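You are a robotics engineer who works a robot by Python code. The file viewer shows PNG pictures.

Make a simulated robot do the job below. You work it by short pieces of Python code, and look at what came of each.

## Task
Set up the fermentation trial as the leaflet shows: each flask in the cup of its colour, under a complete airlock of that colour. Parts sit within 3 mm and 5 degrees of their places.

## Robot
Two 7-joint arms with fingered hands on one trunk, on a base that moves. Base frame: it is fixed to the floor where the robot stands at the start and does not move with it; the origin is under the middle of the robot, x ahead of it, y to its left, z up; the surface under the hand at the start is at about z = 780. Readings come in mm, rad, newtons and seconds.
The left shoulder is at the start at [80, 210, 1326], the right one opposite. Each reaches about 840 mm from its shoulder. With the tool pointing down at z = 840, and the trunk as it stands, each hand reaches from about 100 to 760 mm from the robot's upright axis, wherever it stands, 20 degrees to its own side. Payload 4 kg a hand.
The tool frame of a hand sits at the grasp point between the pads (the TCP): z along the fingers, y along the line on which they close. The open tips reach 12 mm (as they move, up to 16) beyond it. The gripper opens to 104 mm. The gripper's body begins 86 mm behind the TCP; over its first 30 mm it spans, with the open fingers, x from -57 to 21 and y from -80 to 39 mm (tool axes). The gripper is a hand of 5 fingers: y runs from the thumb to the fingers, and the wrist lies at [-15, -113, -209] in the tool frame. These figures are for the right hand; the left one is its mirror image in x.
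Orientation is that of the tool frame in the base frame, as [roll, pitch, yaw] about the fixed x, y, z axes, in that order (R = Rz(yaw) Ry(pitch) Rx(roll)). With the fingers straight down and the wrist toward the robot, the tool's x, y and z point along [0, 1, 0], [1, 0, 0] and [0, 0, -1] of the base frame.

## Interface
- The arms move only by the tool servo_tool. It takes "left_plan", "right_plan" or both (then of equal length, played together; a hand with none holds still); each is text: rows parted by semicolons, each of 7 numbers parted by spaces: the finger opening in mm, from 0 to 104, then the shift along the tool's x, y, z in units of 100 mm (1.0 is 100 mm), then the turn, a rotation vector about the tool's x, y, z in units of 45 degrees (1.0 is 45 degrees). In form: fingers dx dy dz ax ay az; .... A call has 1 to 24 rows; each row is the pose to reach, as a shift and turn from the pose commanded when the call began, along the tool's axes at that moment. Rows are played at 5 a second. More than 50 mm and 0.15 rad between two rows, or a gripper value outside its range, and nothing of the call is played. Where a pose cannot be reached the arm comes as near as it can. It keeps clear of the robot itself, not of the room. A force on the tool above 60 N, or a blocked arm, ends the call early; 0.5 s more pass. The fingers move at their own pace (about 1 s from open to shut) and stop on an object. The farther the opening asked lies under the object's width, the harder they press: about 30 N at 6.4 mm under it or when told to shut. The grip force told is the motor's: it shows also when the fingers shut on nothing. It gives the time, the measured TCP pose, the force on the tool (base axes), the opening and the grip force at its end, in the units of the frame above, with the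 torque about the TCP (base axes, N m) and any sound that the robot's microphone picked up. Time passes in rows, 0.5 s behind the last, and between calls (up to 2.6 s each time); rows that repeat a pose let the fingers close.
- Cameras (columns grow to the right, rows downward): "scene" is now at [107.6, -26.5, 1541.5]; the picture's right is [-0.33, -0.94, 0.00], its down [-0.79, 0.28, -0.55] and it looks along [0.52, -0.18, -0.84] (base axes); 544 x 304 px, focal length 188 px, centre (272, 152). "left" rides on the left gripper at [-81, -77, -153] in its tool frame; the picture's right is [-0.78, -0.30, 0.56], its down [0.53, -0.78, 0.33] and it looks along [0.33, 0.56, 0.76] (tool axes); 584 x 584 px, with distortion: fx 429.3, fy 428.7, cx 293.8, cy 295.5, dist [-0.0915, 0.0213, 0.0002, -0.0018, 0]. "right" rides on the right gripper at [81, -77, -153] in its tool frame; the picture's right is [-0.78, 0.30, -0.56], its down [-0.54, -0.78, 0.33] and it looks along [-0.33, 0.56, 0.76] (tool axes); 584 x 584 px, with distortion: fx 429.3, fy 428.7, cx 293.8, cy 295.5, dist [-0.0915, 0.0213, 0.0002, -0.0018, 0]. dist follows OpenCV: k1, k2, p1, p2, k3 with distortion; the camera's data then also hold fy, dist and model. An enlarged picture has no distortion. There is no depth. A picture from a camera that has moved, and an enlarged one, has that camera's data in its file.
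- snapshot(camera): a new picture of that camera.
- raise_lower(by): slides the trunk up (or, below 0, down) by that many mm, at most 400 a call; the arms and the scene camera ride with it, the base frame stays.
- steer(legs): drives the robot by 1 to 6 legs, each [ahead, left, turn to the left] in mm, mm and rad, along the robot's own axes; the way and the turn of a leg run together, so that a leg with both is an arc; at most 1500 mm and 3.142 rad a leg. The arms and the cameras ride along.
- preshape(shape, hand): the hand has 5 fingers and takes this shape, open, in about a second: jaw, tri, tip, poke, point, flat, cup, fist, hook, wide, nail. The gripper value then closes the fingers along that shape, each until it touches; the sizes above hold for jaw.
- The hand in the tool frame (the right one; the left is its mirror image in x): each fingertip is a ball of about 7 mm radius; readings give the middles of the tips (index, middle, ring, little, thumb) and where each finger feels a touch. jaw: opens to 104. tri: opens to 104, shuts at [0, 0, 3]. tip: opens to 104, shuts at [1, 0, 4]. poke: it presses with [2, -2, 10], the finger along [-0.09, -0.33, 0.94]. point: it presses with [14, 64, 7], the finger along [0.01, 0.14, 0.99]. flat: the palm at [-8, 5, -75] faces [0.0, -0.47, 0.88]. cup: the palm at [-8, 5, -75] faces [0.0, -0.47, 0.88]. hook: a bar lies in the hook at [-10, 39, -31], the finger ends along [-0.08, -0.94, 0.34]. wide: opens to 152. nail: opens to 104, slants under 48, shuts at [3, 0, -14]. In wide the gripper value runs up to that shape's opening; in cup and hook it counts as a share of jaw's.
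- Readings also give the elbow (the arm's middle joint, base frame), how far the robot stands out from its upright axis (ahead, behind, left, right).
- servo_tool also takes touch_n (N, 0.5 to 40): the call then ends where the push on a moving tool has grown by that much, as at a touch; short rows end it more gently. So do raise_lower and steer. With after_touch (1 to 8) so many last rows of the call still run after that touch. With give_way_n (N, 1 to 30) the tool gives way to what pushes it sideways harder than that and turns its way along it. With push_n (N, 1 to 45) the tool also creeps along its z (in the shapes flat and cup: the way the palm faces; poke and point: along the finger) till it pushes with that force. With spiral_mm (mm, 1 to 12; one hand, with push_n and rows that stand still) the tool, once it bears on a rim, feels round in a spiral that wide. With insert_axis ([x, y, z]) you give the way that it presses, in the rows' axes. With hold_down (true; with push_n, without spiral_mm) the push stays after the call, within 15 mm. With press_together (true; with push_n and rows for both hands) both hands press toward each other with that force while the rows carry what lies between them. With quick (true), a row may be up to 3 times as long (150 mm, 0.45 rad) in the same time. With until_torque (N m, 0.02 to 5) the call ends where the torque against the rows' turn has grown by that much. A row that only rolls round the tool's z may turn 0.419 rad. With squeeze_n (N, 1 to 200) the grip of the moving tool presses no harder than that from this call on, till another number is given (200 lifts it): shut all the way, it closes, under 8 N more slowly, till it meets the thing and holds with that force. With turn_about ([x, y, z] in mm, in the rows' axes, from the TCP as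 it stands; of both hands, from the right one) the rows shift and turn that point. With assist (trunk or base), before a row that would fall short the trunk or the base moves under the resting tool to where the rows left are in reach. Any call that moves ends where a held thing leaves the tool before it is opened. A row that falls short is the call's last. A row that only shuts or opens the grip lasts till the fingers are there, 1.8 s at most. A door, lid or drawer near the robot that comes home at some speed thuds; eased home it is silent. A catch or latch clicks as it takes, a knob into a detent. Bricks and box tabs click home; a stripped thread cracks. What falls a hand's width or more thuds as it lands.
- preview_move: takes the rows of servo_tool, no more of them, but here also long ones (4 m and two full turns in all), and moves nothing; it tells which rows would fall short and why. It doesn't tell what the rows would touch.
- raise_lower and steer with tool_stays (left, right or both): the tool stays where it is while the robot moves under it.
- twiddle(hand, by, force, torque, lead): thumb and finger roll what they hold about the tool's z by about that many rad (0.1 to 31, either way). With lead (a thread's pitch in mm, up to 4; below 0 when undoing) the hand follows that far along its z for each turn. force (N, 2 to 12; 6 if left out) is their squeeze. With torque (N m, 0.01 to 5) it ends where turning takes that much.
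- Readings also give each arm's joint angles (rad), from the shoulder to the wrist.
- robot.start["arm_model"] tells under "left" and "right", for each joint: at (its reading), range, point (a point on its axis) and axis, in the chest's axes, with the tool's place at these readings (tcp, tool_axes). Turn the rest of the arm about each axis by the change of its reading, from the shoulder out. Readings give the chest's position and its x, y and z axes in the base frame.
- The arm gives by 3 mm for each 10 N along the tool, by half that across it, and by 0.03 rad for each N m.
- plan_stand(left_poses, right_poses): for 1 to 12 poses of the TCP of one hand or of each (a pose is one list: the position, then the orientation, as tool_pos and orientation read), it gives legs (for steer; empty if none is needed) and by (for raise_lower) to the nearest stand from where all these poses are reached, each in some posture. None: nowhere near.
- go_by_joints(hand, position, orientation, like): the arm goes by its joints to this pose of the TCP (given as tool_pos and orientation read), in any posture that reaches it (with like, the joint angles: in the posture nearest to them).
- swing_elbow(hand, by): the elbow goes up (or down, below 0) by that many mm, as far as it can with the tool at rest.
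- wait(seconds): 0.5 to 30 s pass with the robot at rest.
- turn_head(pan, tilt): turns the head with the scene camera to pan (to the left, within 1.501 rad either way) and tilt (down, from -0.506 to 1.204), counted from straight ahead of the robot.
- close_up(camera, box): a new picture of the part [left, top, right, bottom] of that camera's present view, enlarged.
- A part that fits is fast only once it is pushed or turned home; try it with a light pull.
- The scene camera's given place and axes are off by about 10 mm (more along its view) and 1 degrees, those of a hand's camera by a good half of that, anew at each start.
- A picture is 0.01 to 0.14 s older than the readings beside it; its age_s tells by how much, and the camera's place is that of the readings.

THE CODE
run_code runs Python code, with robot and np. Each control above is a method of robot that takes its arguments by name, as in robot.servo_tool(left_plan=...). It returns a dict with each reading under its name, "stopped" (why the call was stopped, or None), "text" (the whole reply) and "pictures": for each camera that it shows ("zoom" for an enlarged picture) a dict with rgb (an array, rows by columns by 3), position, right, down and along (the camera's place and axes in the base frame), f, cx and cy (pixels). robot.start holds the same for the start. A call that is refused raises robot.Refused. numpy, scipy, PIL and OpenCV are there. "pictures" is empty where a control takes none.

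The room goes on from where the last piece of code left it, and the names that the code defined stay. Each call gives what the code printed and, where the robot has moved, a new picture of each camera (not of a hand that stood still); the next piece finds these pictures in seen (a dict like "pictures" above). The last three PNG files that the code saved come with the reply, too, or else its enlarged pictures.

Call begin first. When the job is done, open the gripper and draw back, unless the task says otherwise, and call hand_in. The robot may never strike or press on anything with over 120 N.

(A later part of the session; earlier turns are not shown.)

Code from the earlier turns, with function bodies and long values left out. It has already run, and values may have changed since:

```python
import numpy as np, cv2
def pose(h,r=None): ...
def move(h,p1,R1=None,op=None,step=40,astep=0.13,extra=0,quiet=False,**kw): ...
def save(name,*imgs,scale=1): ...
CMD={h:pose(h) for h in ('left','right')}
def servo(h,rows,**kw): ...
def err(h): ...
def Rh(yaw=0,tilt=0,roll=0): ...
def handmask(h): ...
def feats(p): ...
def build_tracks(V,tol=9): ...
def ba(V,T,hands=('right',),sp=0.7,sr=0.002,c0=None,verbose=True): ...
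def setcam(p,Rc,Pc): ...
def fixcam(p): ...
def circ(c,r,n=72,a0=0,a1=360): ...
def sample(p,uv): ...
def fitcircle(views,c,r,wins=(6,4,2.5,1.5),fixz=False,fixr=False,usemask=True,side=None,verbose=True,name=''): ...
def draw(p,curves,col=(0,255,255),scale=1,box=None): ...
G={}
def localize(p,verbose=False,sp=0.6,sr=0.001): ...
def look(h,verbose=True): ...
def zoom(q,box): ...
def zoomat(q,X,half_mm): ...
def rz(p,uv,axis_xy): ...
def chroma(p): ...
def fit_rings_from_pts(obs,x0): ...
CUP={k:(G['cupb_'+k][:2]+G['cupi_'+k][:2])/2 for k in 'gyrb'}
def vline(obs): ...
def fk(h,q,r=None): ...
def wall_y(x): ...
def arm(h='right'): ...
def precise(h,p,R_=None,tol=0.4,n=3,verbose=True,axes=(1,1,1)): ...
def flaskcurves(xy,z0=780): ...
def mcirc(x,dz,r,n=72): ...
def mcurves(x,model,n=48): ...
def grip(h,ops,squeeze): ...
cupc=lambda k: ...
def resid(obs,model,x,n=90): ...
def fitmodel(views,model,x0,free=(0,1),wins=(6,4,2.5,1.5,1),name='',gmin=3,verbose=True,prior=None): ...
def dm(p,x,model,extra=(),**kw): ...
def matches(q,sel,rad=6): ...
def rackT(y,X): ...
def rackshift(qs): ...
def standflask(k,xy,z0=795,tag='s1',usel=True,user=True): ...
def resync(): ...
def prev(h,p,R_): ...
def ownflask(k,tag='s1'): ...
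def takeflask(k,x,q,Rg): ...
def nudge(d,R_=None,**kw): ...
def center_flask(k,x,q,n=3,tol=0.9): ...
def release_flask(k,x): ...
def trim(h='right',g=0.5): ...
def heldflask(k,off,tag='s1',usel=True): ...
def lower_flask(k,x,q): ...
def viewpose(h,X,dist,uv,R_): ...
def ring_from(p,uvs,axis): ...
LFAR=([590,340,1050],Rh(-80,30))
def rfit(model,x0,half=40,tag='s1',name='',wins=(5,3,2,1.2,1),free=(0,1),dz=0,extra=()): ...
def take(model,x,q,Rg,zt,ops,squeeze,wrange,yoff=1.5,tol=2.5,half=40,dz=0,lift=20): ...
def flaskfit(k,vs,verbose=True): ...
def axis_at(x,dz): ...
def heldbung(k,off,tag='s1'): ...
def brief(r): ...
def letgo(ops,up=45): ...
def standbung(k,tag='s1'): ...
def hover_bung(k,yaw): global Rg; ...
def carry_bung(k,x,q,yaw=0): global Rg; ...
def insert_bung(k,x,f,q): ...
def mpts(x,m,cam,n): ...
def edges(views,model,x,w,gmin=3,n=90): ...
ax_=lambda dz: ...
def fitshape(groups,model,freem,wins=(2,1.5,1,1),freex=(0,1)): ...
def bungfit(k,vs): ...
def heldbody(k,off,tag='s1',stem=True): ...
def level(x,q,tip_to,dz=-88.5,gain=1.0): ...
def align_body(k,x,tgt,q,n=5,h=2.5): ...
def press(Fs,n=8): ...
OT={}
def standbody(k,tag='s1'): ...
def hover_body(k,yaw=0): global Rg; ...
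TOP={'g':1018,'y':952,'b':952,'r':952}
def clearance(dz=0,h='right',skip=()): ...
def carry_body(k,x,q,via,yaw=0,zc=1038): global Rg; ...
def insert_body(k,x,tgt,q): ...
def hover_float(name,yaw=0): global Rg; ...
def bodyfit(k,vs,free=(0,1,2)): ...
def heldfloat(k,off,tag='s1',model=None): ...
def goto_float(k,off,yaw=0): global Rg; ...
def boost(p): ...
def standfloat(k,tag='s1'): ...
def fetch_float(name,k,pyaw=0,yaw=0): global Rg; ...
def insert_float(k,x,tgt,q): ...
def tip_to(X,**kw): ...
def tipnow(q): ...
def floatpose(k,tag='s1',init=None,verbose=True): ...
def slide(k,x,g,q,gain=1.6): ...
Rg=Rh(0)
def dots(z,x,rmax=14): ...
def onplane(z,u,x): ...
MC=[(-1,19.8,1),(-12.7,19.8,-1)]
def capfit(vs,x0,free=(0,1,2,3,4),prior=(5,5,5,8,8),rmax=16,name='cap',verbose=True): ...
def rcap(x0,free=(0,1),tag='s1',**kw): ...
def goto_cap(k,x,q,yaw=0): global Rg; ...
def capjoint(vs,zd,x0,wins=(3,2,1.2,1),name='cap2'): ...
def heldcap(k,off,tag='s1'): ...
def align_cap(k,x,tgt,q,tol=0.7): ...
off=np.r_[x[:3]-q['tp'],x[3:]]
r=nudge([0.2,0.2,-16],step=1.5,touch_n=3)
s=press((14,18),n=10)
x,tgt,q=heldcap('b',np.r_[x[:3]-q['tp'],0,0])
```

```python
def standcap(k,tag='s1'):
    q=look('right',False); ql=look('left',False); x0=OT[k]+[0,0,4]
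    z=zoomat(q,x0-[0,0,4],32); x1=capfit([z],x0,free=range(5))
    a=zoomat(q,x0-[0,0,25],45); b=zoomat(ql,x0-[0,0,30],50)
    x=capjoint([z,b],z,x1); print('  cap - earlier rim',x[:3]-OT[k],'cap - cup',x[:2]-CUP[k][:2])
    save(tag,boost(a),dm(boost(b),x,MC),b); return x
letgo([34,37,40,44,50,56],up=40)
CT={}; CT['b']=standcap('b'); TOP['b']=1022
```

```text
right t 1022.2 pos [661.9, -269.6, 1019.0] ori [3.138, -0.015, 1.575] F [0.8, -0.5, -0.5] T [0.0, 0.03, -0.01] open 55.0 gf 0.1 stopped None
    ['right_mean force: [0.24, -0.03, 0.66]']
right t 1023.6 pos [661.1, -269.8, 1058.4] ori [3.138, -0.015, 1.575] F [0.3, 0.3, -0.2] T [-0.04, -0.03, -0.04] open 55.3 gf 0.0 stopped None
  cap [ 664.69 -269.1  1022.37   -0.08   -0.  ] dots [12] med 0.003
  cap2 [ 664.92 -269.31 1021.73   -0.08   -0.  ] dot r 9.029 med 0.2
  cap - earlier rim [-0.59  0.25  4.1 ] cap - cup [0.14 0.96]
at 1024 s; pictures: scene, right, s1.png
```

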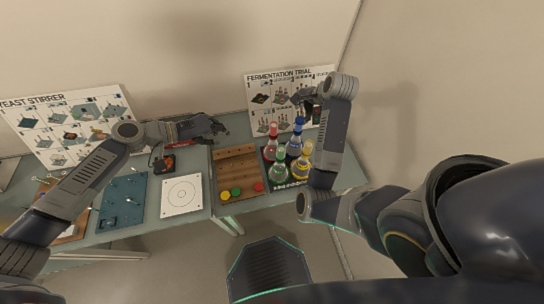

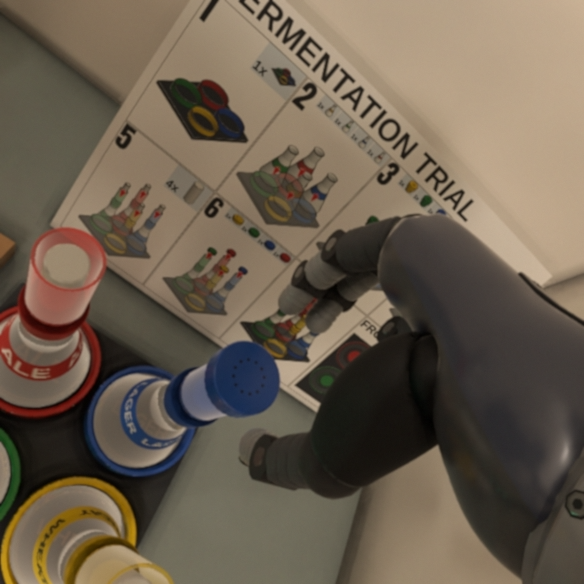

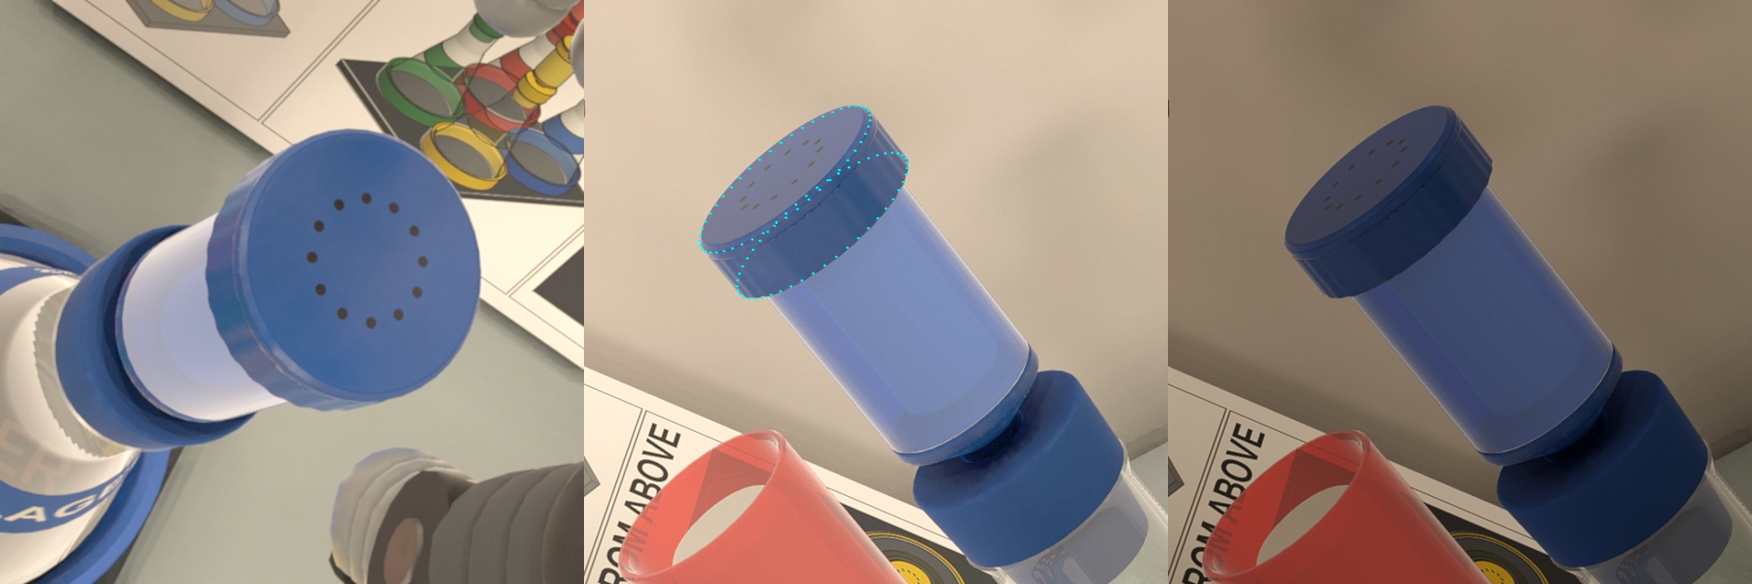

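```python
def hover_cap(name,yaw=0,op=58):
    global Rg
    move('left',*LFAR,quiet=True); Rg=Rh(yaw); c=G[name][:3].copy(); c[2]=801; t=c[:2]-2*Rg[:2,1]
    p=CMD['right'][0]; move('right',[p[0],p[1],max(p[2],1075)],None,op=op,quiet=True); trim(g=0.3)
    move('right',[*t,1075],Rg,step=30,quiet=True); trim(g=0.3)
    if clearance(800-1075)<8 or clearance(900-1075)<8 or clearance(1000-1075)<8: print('too close'); return None,None
    move('right',[*t,960],Rg,step=25,quiet=True); trim(g=0.3)
    move('right',[*t,835],Rg,step=16,extra=1); arm(); clearance(-35)
    return rcap(c,tag='s2')
def take_cap(x,q):
    tgt=x[:2]-2.2*Rg[:2,1]; trim(g=0.3); cc=CMD['right'][0][:2]+0.5*(tgt-q['tp'][:2])+0.5*(tgt-CMD['right'][0][:2])
    r=move('right',[*cc,803],Rg,step=6,extra=1,touch_n=3)
    if r['stopped']: return None
    for i in range(4):
        x,q=rcap(x); e=np.r_[x[:2]-2.2*Rg[:2,1]-q['tp'][:2],800.2-q['tp'][2]]
        if np.linalg.norm(e[:2])<1.8 and -1.0<e[2]<1.2: break
        r=nudge(0.7*e,step=1.5,extra=1,touch_n=3)
        if r['stopped']: return None
    else: print('off'); return None
    r=grip('right',[52,47,43,39,20,0,0,0],18)
    if not 28<r['right_opening']<40: print('width?'); return None
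    r=nudge([0,0,24],step=4,extra=2,touch_n=5); brief(r)
    if r['stopped']: return None
    return rcap(np.r_[x[:2],x[2]+24,0,0],free=range(5))
x,q=hover_cap('cap_y')
res=None
if x is not None and np.linalg.norm(x[:2]-G['cap_y'][:2])<4:
    res=take_cap(x,q)
if res: x,q=res
```

```text
clearance (arm, hand box) {'g': (177, 156), 'y': (251, 257), 'b': (316, 272), 'r': (234, 177)}
  clearance (arm, hand box) {'g': (177, 172), 'y': (254, 276), 'b': (318, 292), 'r': (234, 195)}
  clearance (arm, hand box) {'g': (201, 174), 'y': (254, 277), 'b': (333, 292), 'r': (254, 197)}
right t 1033.1 pos [527.3, 89.7, 836.2] ori [3.138, 0.002, 1.57] F [0.6, -0.1, -0.5] T [0.0, 0.01, -0.03] open 57.0 gf 0.1 stopped None
right q [-1.018, 0.229, 0.086, 1.199, -0.604, -1.082, 1.124] elbow [ 234. -165. 1069.] wrist [ 412.   75. 1045.] wall gap of joint centres 352 stands out [515.0, 270.0, 595.0, 297.0] chest z 1365.0
  clearance (arm, hand box) {'g': (176, 155), 'y': (242, 256), 'b': (316, 272), 'r': (235, 177)}
  cap [530.15  87.65 801.     0.     0.  ] dots [12] med 0.034
  tcp [527.22  89.6  836.22] 8 cap-tcp [  2.93  -1.95 -35.22]
right t 1035.0 pos [528.0, 86.5, 802.4] ori [3.14, 0.002, 1.57] F [0.3, -1.0, -1.0] T [0.0, 0.03, 0.0] open 57.0 gf 0.0 stopped None
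  cap [529.95  85.96 801.     0.     0.  ] dots [12] med 0.078
  tcp [528.   86.5 802.4] 1 cap-tcp [ 1.95 -0.54 -1.4 ]
right t 1035.7 pos [528.6, 86.9, 801.2] ori [3.138, 0.0, 1.57] F [-0.1, 0.6, 0.5] T [0.02, 0.0, -0.01] open 57.0 gf 0.1 stopped None
  cap [529.32  88.75 801.     0.     0.  ] dots [12] med 0.056
  tcp [528.6  86.9 801.2] 2 cap-tcp [ 0.72  1.85 -0.2 ]
right t 1036.6 pos [525.9, 87.3, 800.2] ori [3.138, 0.002, 1.57] F [0.0, 0.3, 0.1] T [0.0, -0.01, -0.01] open 57.0 gf 0.1 stopped None
  cap [530.56  86.61 801.     0.     0.  ] dots [12] med 0.055
  tcp [525.9  87.3 800.2] 2 cap-tcp [ 4.66 -0.69  0.8 ]
right t 1037.6 pos [527.5, 87.8, 799.3] ori [3.14, 0.0, 1.57] F [0.0, -0.1, 0.0] T [0.0, 0.0, 0.03] open 57.0 gf 0.1 stopped None
  cap [529.72  87.75 801.     0.     0.  ] dots [12] med 0.007
  tcp [527.5  87.8 799.3] 2 cap-tcp [ 2.22 -0.05  1.7 ]
right t 1039.9 pos [527.5, 87.9, 799.4] ori [3.14, 0.0, 1.57] F [0.5, 0.5, 0.2] T [-0.02, -0.01, 0.0] open 33.1 gf 18.0 stopped None
[[8.7, 24.3, 4.1], [-9.2, 24.9, 4.0], [-24.9, -6.8, -63.8], [-36.3, -7.9, -68.7], [0.8, -21.5, 3.6]] [('right_touch', [[7.0, 20.1, 4.4], [-7.6, 19.8, 4.0], None, None, [-1.0, -17.3, 3.3]])]
right t 1041.9 pos [528.5, 87.2, 824.9] ori [3.14, 0.0, 1.57] F [0.2, 0.6, -0.4] T [0.0, -0.01, 0.02] open 32.9 gf 18.0 stopped None
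    ['right_mean force: [-0.01, 0.21, 0.0]', 'right_touch: [[7.1, 19.7, 3.8], [-7.9, 20.0, 3.1], -, -, [-0.3, -17.4, 3.4]]']
  cap [531.73  86.82 828.19   0.88   1.84] dots [12] med 0.005
  tcp [528.5  87.2 824.9] 3 cap-tcp [ 3.23 -0.38  3.29]
at 1042 s; pictures: scene, right, left, s2.png, s1.png
```

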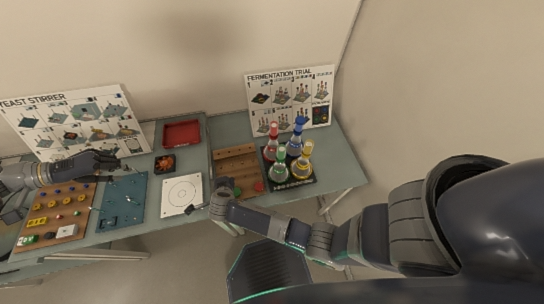

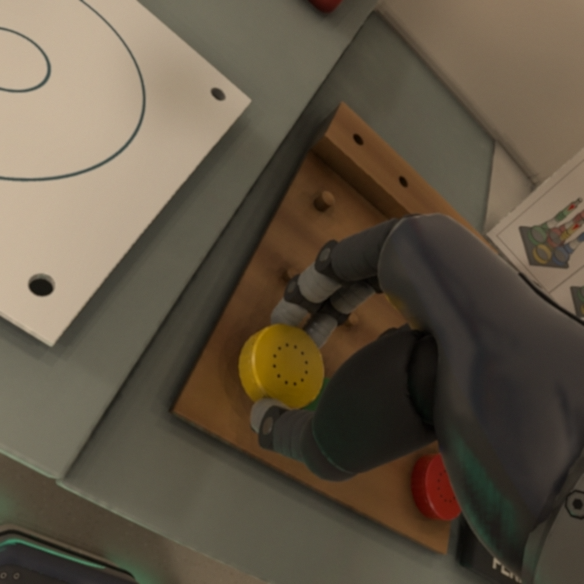

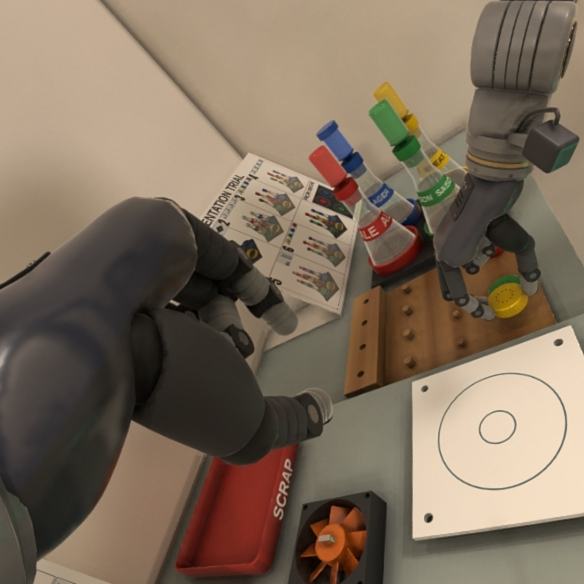

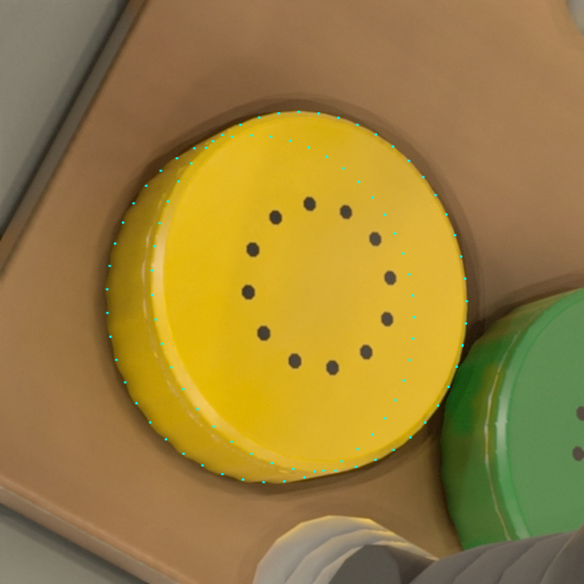

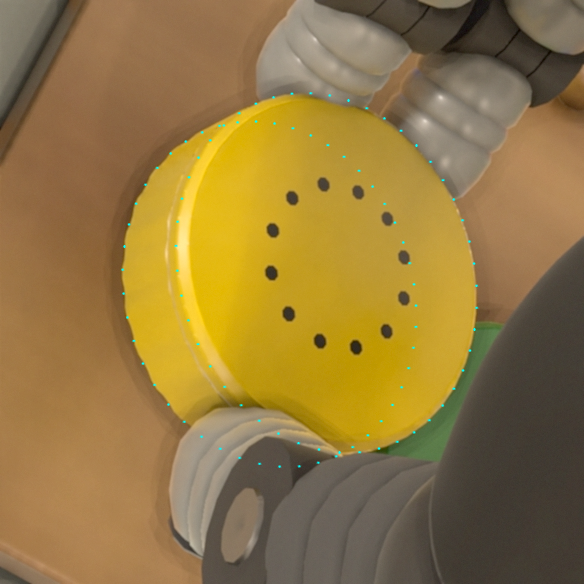

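```python
x,tgt,q=goto_cap('y',x,q)
if np.linalg.norm((axis_at(x,-13)-tgt)[:2])<6 and np.linalg.norm(tgt-OT['y'])<3:
    x,tgt,q,ok=align_cap('y',x,tgt,q); print(ok)
```

```text
right t 1049.3 pos [553.7, -263.3, 1050.4] ori [3.139, 0.0, 1.574] F [0.4, -0.3, -0.6] T [0.01, -0.03, -0.01] open 32.8 gf 17.3 stopped None
right q [-0.321, 0.124, 0.653, 2.11, 0.14, -1.593, -0.307] elbow [ 226. -190. 1066.] wrist [ 438. -278. 1260.] wall gap of joint centres 293 stands out [515.0, 270.0, 595.0, 325.0] chest z 1365.4
  clearance (arm, hand box) {'g': (113, 72), 'b': (129, 48), 'r': (165, 85)}
  cap [ 555.02 -265.26 1053.04   -0.07    0.61] dots [14] med 0.003
  body y [ 554.76 -262.95 1018.56    0.      0.  ] n 403 med 0.1
  cap2 [ 555.32 -265.49 1052.42   -0.07    0.61] dot r 9.035 med 0.22
  tcp [ 554.56 -264.66 1049.72] 222 40 MOUTH-rim [ 0.48 -2.55 20.86] (dots only [ 0.18 -2.32 21.48] ) top-rim [ 0.56 -2.54 33.86] cap-tcp [ 0.76 -0.83  2.7 ]
right t 1053.0 pos [551.6, -262.0, 1034.5] ori [3.139, 0.0, 1.574] F [-0.2, -0.1, -0.1] T [0.01, 0.01, -0.02] open 32.0 gf 18.2 stopped None
  cap [ 554.37 -262.69 1036.33   -0.37   -0.01] dots [12] med 0.005
  body y [ 554.88 -263.05 1018.55    0.      0.  ] n 354 med 0.1
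  cap2 [ 554.53 -262.81 1035.91   -0.37   -0.01] dot r 9.019 med 0.29
  tcp [ 550.14 -262.01 1034.63] 244 36 MOUTH-rim [-0.35  0.19  4.35] (dots only [-0.52  0.31  4.77] ) top-rim [-0.35  0.24 17.35] cap-tcp [ 4.39 -0.8   1.27]
True
at 1053 s; pictures: scene, right, left, s2.png, s1.png
```

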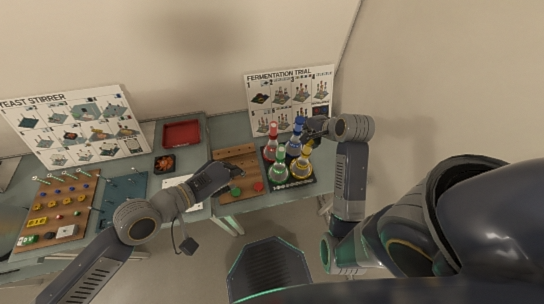

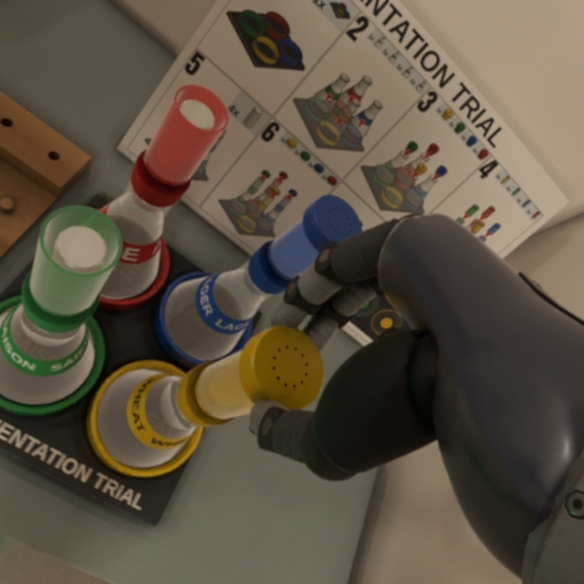

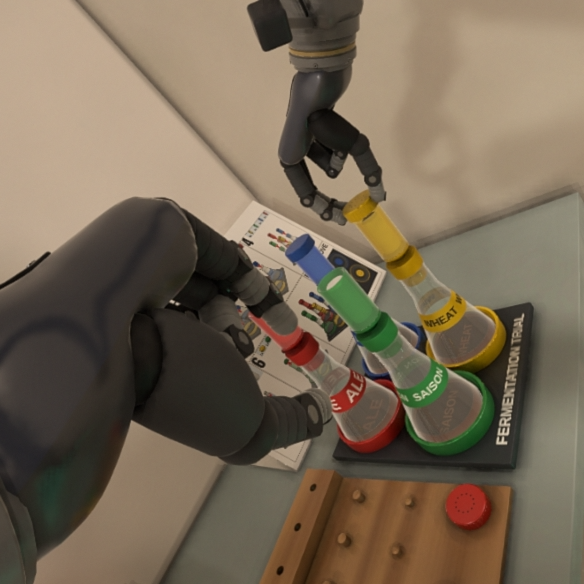

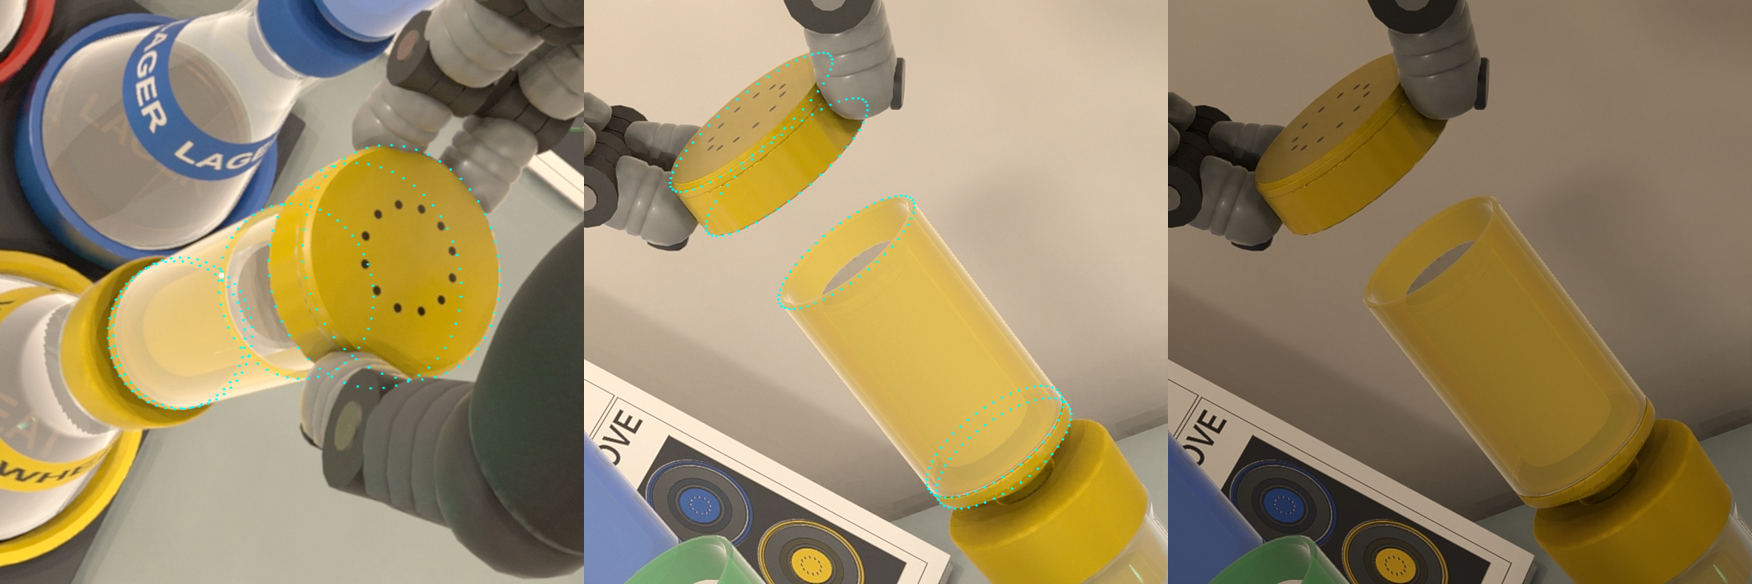

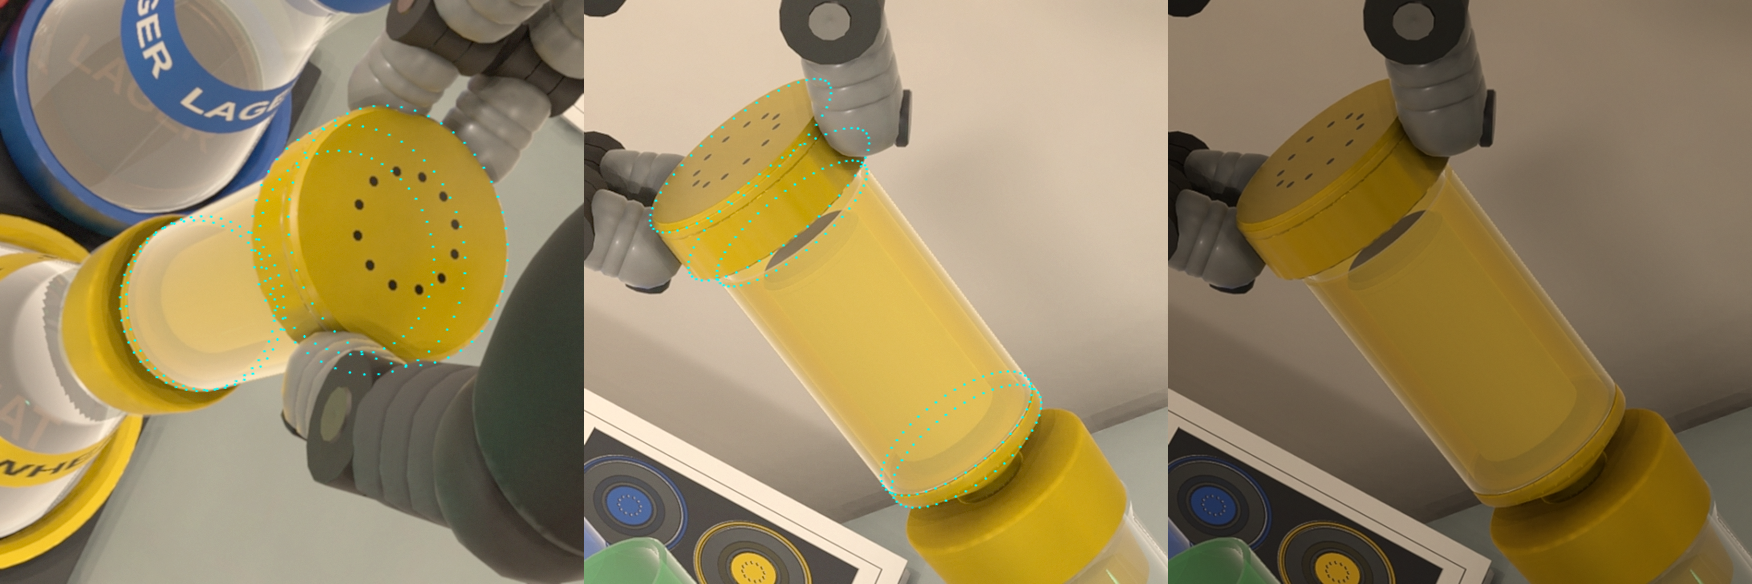

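```python
def seat_cap(k,x,tgt,q):
    off=np.r_[x[:3]-q['tp'],x[3:]]; e=tgt-axis_at(x,-13)
    r=nudge([0.4*e[0],0.4*e[1],e[2]-12.5],step=1.5,touch_n=3); brief(r)
    s='snap' in r['text']
    x,tgt,q=heldcap(k,off)
    if x[2]-tgt[2]>5.5 or np.linalg.norm(x[:2]-tgt[:2])>1.6: print('not down'); return False,x,tgt,q
    if not s: s=press((14,17),n=10)
    x,tgt,q=heldcap(k,np.r_[x[:3]-q['tp'],0,0],tag='s2')
    return s,x,tgt,q
s,x,tgt,q=seat_cap('y',x,tgt,q); print('snap',s)
if s:
    letgo([34,37,40,44,50,56],up=40); CT['y']=standcap('y'); TOP['y']=1022.5
```

```text
right t 1056.2 pos [553.3, -261.6, 1020.3] ori [3.139, 0.0, 1.574] F [0.4, 0.5, -0.4] T [0.0, -0.03, -0.01] open 32.4 gf 17.9 stopped stopped in row 12 (right hand): the force on the tool changed by as much as was asked; the commanded pose now lies on the row's line, as far along as the tool got
    ['right_touch: [[6.8, 19.2, 4.7], [-7.4, 18.6, 2.9], -, -, [0.0, -17.3, 3.4]]', "stopped in row 12 (right hand): the force on the tool changed by as much as was asked; the commanded pose now lies on the row's line, as far along as the tool got"]
  cap [ 553.32 -262.49 1022.19   -0.34   -0.45] dots [14] med 0.003
  body y [ 554.73 -262.97 1018.55    0.      0.  ] n 342 med 0.1
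  cap2 [ 553.46 -262.61 1021.86   -0.34   -0.45] dot r 9.018 med 0.22
  tcp [ 553.73 -261.46 1020.78] 221 36 MOUTH-rim [-1.21  0.32 -9.68] (dots only [-1.35  0.43 -9.35] ) top-rim [-1.27  0.36  3.32] cap-tcp [-0.27 -1.15  1.08]
right t 1058.3 pos [551.9, -261.9, 1017.6] ori [3.128, 0.0, 1.571] F [0.1, -0.7, 14.1] T [0.02, -0.06, -0.04] open 34.1 gf 17.9 stopped None
    ['right_mean force: [-0.16, -0.86, 12.19]', 'right_touch: [[6.8, 20.0, 2.7], [-8.6, 18.5, 2.1], -, -, [-0.4, -18.0, 2.4]]', 'heard: snap']
   relieved [0.51, 0.29, 2.07] [552.8, -261.9, 1019.4]
  cap [ 554.71 -262.8  1022.65    0.1     0.38] dots [12] med 0.004
  body y [ 554.86 -263.01 1018.51    0.      0.  ] n 343 med 0.1
  cap2 [ 554.99 -263.03 1022.02    0.1     0.38] dot r 9.032 med 0.23
  tcp [ 552.82 -261.81 1019.  ] 219 38 MOUTH-rim [ 0.08 -0.01 -9.49] (dots only [-0.2   0.22 -8.86] ) top-rim [ 0.13 -0.03  3.51] cap-tcp [ 2.17 -1.22  3.03]
snap True
right t 1062.0 pos [552.2, -263.5, 1019.5] ori [3.141, -0.001, 1.573] F [0.2, 0.8, -0.8] T [-0.03, -0.01, 0.0] open 54.0 gf 0.0 stopped None
    ['right_mean force: [0.28, 0.1, 0.51]']
right t 1063.2 pos [551.3, -261.1, 1058.3] ori [3.141, -0.001, 1.573] F [0.3, -0.7, -0.3] T [0.01, -0.01, -0.02] open 54.5 gf 0.2 stopped None
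  cap [ 554.59 -262.64 1022.76    0.05    0.24] dots [12] med 0.002
  cap2 [ 554.87 -262.92 1021.95    0.05    0.24] dot r 9.038 med 0.15
  cap - earlier rim [-0.19  0.3   3.93] cap - cup [-0.1   0.88]
at 1063 s; pictures: scene, right, s2.png, s1.png
```

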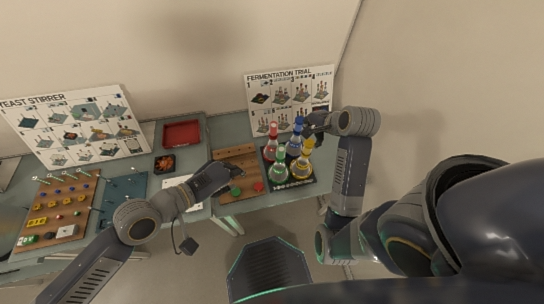

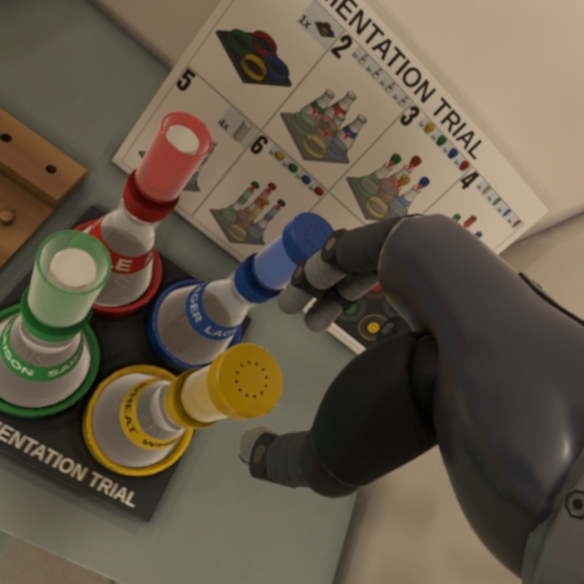

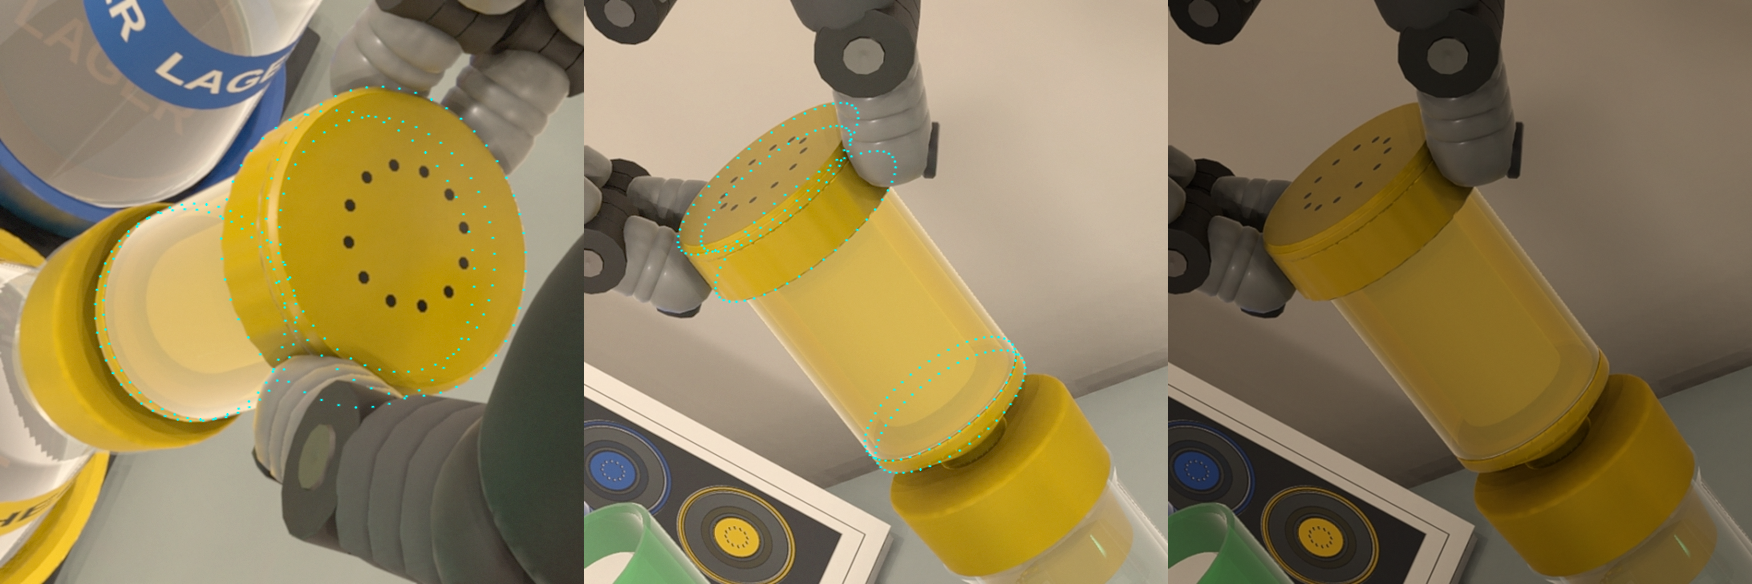

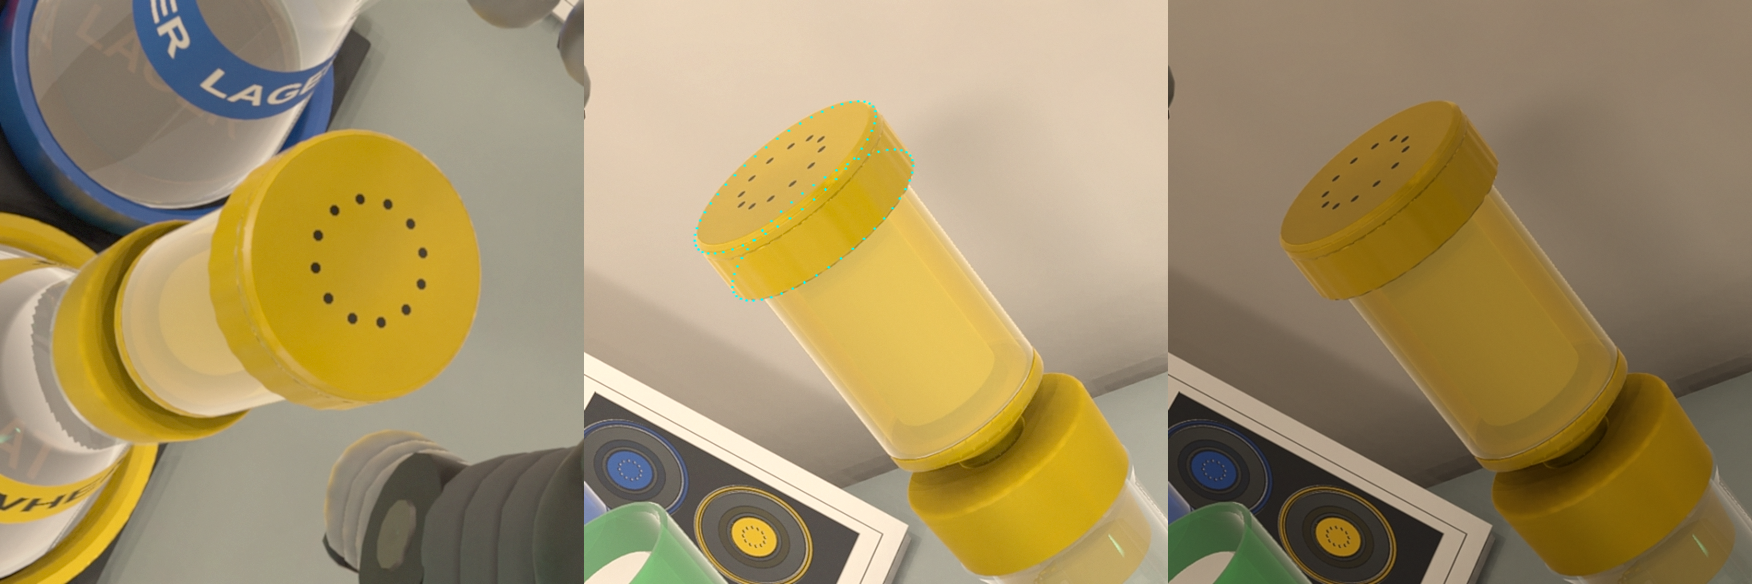

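```python
move('left',*LFAR,quiet=True); Rg=Rh(10); c=G['cap_r'][:3].copy(); c[2]=801; t=c[:2]-2*Rg[:2,1]
p=CMD['right'][0]; move('right',[p[0],p[1],1080],None,op=58,quiet=True); trim(g=0.3)
move('right',[*t,1080],Rg,step=30,extra=1); trim(g=0.3); arm()
for zz in (1000,950,900,850,800): clearance(zz-1080)
```

```text
right t 1068.5 pos [525.0, -57.3, 1081.5] ori [3.137, 0.007, 1.74] F [0.3, -0.6, -0.4] T [-0.01, 0.0, 0.03] open 56.7 gf 0.0 stopped None
right q [-0.737, 0.188, 0.222, 2.162, -0.248, -1.714, 0.216] elbow [ 233. -182. 1066.] wrist [ 412.  -91. 1290.] wall gap of joint centres 350 stands out [517.0, 270.0, 595.0, 300.0] chest z 1363.7
  clearance (arm, hand box) {'g': (91, 40), 'y': (154, 132), 'b': (213, 162), 'r': (166, 84)}
  clearance (arm, hand box) {'g': (58, 30), 'y': (134, 130), 'b': (198, 160), 'r': (145, 80)}
  clearance (arm, hand box) {'g': (42, 30), 'y': (126, 130), 'b': (192, 160), 'r': (137, 80)}
  clearance (arm, hand box) {'g': (42, 30), 'y': (126, 129), 'b': (192, 157), 'r': (137, 80)}
  clearance (arm, hand box) {'g': (42, 18), 'y': (126, 115), 'b': (192, 144), 'r': (137, 66)}
at 1068 s; pictures: scene, right, left
```

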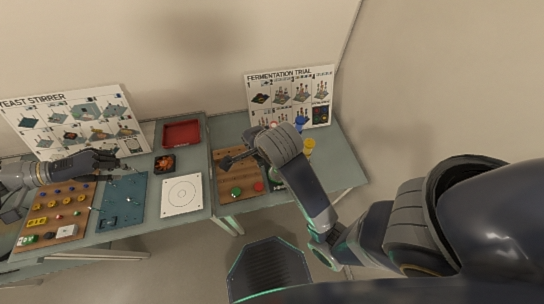

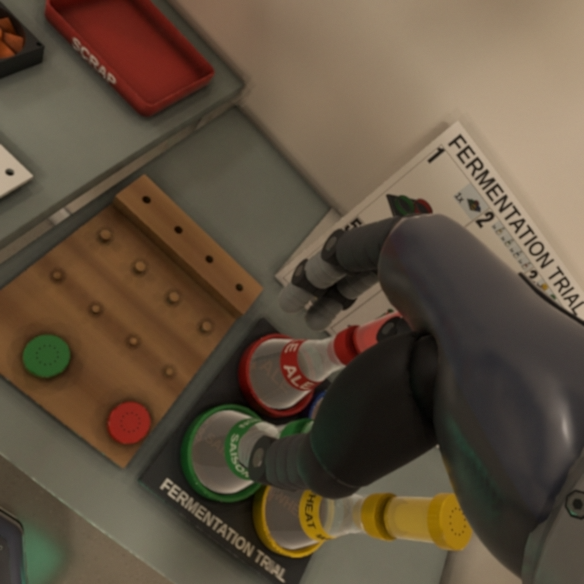

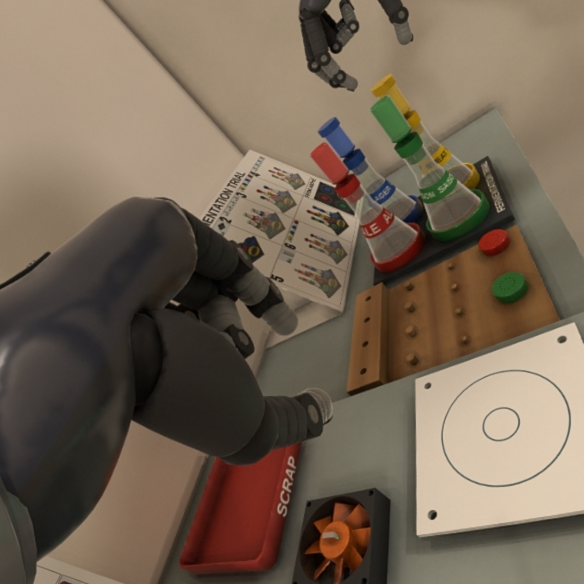

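```python
r=move('right',[*t,960],Rg,step=12,touch_n=3); arm(); clearance(0); trim(g=0.3)
if not r['stopped']:
    r=move('right',[*t,835],Rg,step=12,extra=1,touch_n=3); arm(); clearance(-35)
    x,q=rcap(c,tag='s2')
ql=look('left',False); save('s1',boost(zoomat(ql,[540,-100,900],130)))
```

```text
right t 1073.8 pos [525.4, -57.2, 960.4] ori [3.136, -0.002, 1.741] F [0.7, -1.3, 0.4] T [0.0, -0.02, 0.0] open 56.7 gf 0.3 stopped None
right q [-0.737, -0.091, 0.197, 1.939, -0.216, -1.239, 0.379] elbow [ 172. -237. 1069.] wrist [ 414.  -90. 1170.] wall gap of joint centres 321 stands out [517.0, 270.0, 596.0, 302.0] chest z 1365.3
  clearance (arm, hand box) {'g': (62, 29), 'y': (136, 130), 'b': (199, 160), 'r': (147, 79)}
right t 1079.2 pos [525.5, -56.1, 835.9] ori [3.138, 0.001, 1.748] F [-0.5, 0.4, -0.5] T [0.02, 0.0, 0.0] open 56.7 gf 0.0 stopped None
right q [-0.719, -0.148, 0.168, 1.562, -0.278, -0.82, 0.51] elbow [ 159. -248. 1072.] wrist [ 414.  -92. 1045.] wall gap of joint centres 309 stands out [517.0, 270.0, 596.0, 313.0] chest z 1365.3
  clearance (arm, hand box) {'g': (41, 19), 'y': (126, 116), 'b': (191, 145), 'r': (136, 66)}
  cap [528.76 -58.18 801.     0.     0.  ] dots [12] med 0.012
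  tcp [525.33 -55.37 836.27] 40 cap-tcp [  3.43  -2.81 -35.27]
at 1079 s; pictures: scene, right, s2.png, s1.png
```

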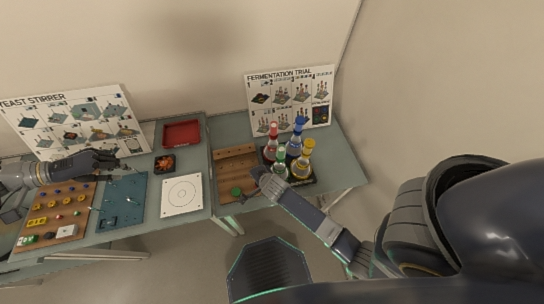

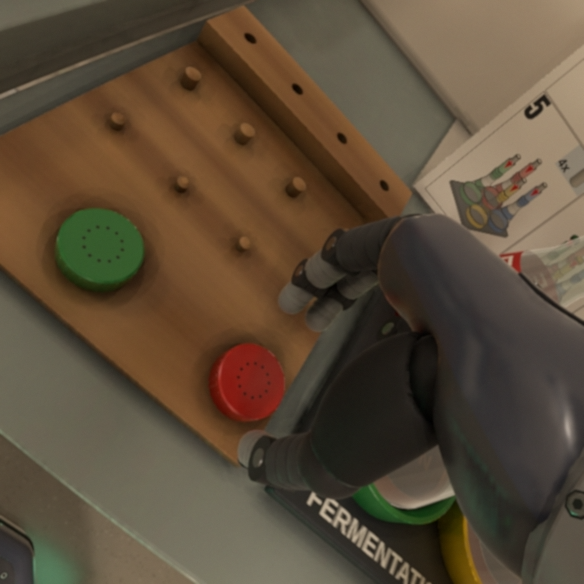

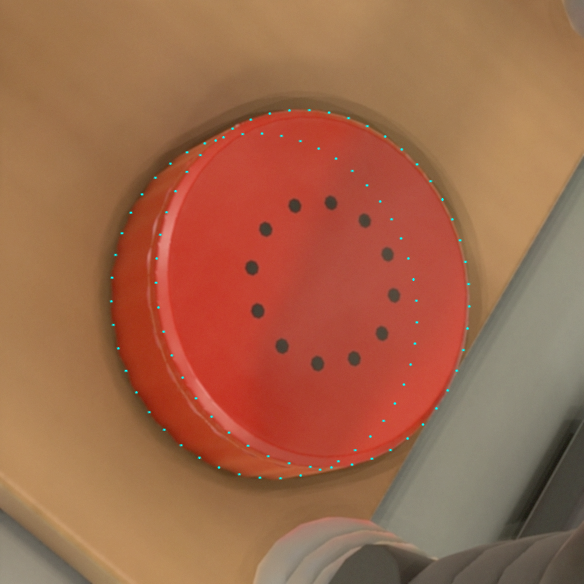

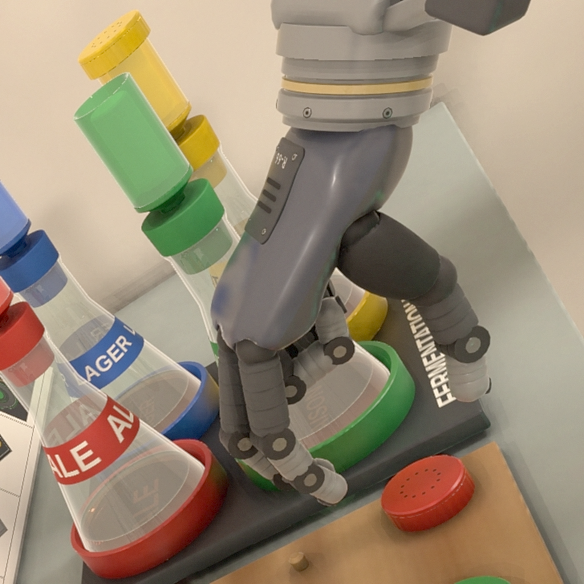

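```python
res=take_cap(x,q)
if res:
    x,q=res
    off=x[:3]-q['tp']; trim(g=0.3)
    r=nudge([0,20,40],step=10,extra=1); clearance(0)
    x,q=rcap(np.r_[pose('right')[0]+off,x[3:]],free=range(5))
```

```text
right t 1080.9 pos [528.4, -58.5, 803.5] ori [3.136, -0.001, 1.748] F [0.1, -0.3, -0.1] T [-0.02, -0.02, -0.02] open 56.7 gf 0.0 stopped None
  cap [528.71 -58.18 801.     0.     0.  ] dots [13] med 0.013
  tcp [528.17 -58.56 802.46] 39 cap-tcp [ 0.54  0.38 -1.46]
right t 1081.7 pos [526.8, -58.4, 800.5] ori [3.138, 0.001, 1.748] F [-1.2, -0.8, -0.9] T [0.02, 0.0, -0.01] open 56.7 gf 0.1 stopped None
  cap [528.84 -58.16 801.     0.     0.  ] dots [12] med 0.036
  tcp [527.62 -57.63 800.49] 35 cap-tcp [ 1.22 -0.53  0.51]
right t 1084.4 pos [526.8, -58.4, 800.6] ori [3.138, 0.001, 1.748] F [-0.2, -0.5, 0.0] T [0.0, -0.01, 0.01] open 32.7 gf 18.5 stopped None
[[9.8, 24.3, 3.7], [-9.4, 23.0, 2.7], [-24.5, -6.8, -62.8], [-35.7, -7.1, -67.8], [-0.5, -23.1, 2.9]] [('right_touch', [[7.3, 19.9, 4.3], [-7.0, 19.4, 3.2], None, None, [0.5, -17.7, 2.5]])]
right t 1086.4 pos [527.5, -58.4, 824.9] ori [3.138, 0.001, 1.748] F [0.8, -0.5, 0.0] T [-0.02, -0.04, 0.01] open 32.4 gf 17.8 stopped None
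    ['right_mean force: [0.17, -0.32, 0.17]', 'right_touch: [[6.7, 19.9, 4.2], [-7.1, 19.2, 3.0], -, -, [-0.3, -18.5, 2.6]]']
  cap [529.56 -57.69 826.42  -0.72   0.04] dots [12] med 0.004
  tcp [527.44 -57.76 825.3 ] 40 cap-tcp [2.12 0.07 1.12]
right t 1087.7 pos [526.3, -37.0, 865.2] ori [3.136, -0.001, 1.748] F [-0.3, -0.5, -0.2] T [0.01, -0.05, 0.0] open 32.4 gf 17.8 stopped None
  clearance (arm, hand box) {'g': (55, 49), 'y': (143, 149), 'b': (205, 178), 'r': (144, 92)}
  cap [528.87 -37.41 866.78  -0.48   0.15] dots [13] med 0.002
  tcp [527.8  -36.79 866.06] 46 cap-tcp [ 1.07 -0.62  0.72]
at 1088 s; pictures: scene, right, s1.png
```

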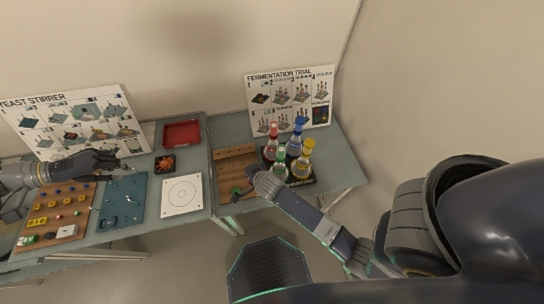

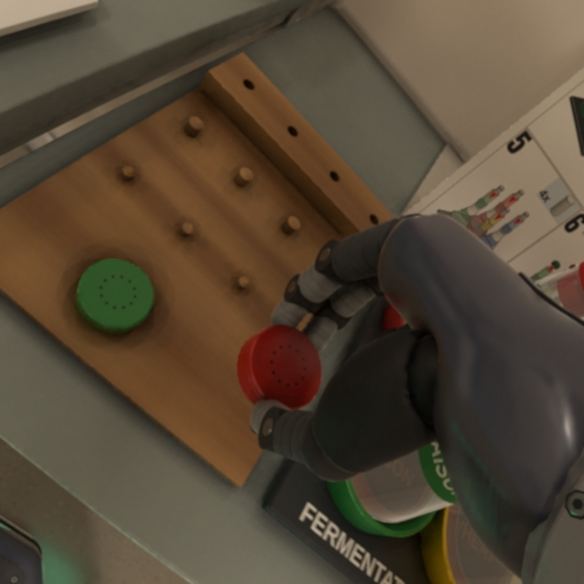

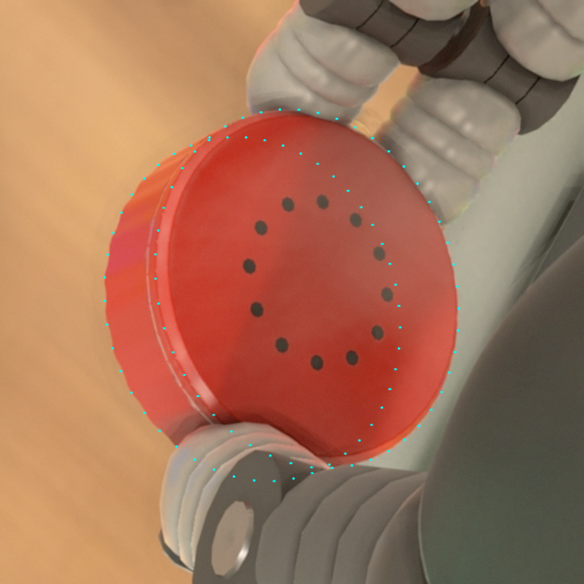

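```python
x,tgt,q=goto_cap('r',x,q)
ok=False
if np.linalg.norm((axis_at(x,-13)-tgt)[:2])<6 and np.linalg.norm(tgt-OT['r'])<3:
    x,tgt,q,ok=align_cap('r',x,tgt,q); print(ok)
```

```text
right t 1094.3 pos [671.9, -164.8, 1052.9] ori [3.14, -0.003, 1.57] F [-0.9, -0.5, 0.4] T [0.03, 0.02, 0.01] open 30.7 gf 12.7 stopped None
right q [-0.417, 0.454, 0.421, 1.714, -0.161, -1.475, -0.068] elbow [ 312. -156. 1088.] wrist [ 556. -179. 1262.] wall gap of joint centres 350 stands out [603.0, 270.0, 596.0, 294.0] chest z 1365.8
  clearance (arm, hand box) {'g': (81, 45), 'y': (98, 54), 'b': (91, 47)}
  cap [ 674.29 -163.88 1054.01    5.35    1.27] dots [13] med 0.003
  body r [ 672.6  -165.03 1017.82    0.      0.  ] n 406 med 0.19
  cap2 [ 674.57 -164.18 1053.33    5.35    1.27] dot r 9.039 med 0.21
  tcp [ 671.41 -165.1  1052.94] 109 49 MOUTH-rim [ 1.8   1.54 22.52] (dots only [ 1.52  1.85 23.2 ] ) top-rim [ 1.97  0.85 35.5 ] cap-tcp [3.16 0.92 0.39]
right t 1097.5 pos [670.9, -165.9, 1033.3] ori [3.134, 0.055, 1.568] F [0.4, 0.3, -0.2] T [0.01, 0.0, -0.01] open 32.9 gf 15.0 stopped None
  cap [ 672.91 -165.42 1034.24   -2.78    1.  ] dots [15] med 0.004
  body r [ 672.25 -164.68 1019.39    0.      0.  ] n 340 med 0.2
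  cap2 [ 673.24 -165.79 1033.53   -2.78    1.  ] dot r 9.042 med 0.2
  tcp [ 671.08 -163.81 1033.22] 112 53 MOUTH-rim [ 0.86 -1.47  1.14] (dots only [ 0.53 -1.1   1.85] ) top-rim [ 0.99 -1.11 14.13] cap-tcp [ 2.16 -1.98  0.3 ]
  cap [ 671.36 -164.9  1035.9    -2.79    0.97] dots [13] med 0.003
  body r [ 672.48 -165.21 1017.75    0.      0.  ] n 357 med 0.2
  cap2 [ 671.7  -165.29 1035.15   -2.79    0.97] dot r 9.044 med 0.21
  tcp [ 668.15 -164.81 1034.68] 112 51 MOUTH-rim [-0.9  -0.45  4.41] (dots only [-1.24 -0.06  5.16] ) top-rim [-0.78 -0.09 17.41] cap-tcp [ 3.56 -0.48  0.47]
  cap [ 672.54 -164.1  1035.32   -2.94    0.95] dots [13] med 0.005
  body r [ 672.51 -165.29 1017.61    0.      0.  ] n 364 med 0.2
  cap2 [ 672.99 -164.61 1034.34   -2.94    0.95] dot r 9.059 med 0.16
  tcp [ 669.91 -164.34 1033.39] 109 49 MOUTH-rim [0.36 0.3  3.73] (dots only [-0.1   0.81  4.72] ) top-rim [ 0.48  0.68 16.73] cap-tcp [ 3.08 -0.27  0.95]
True
at 1099 s; pictures: scene, right, left, s2.png, s1.png
```

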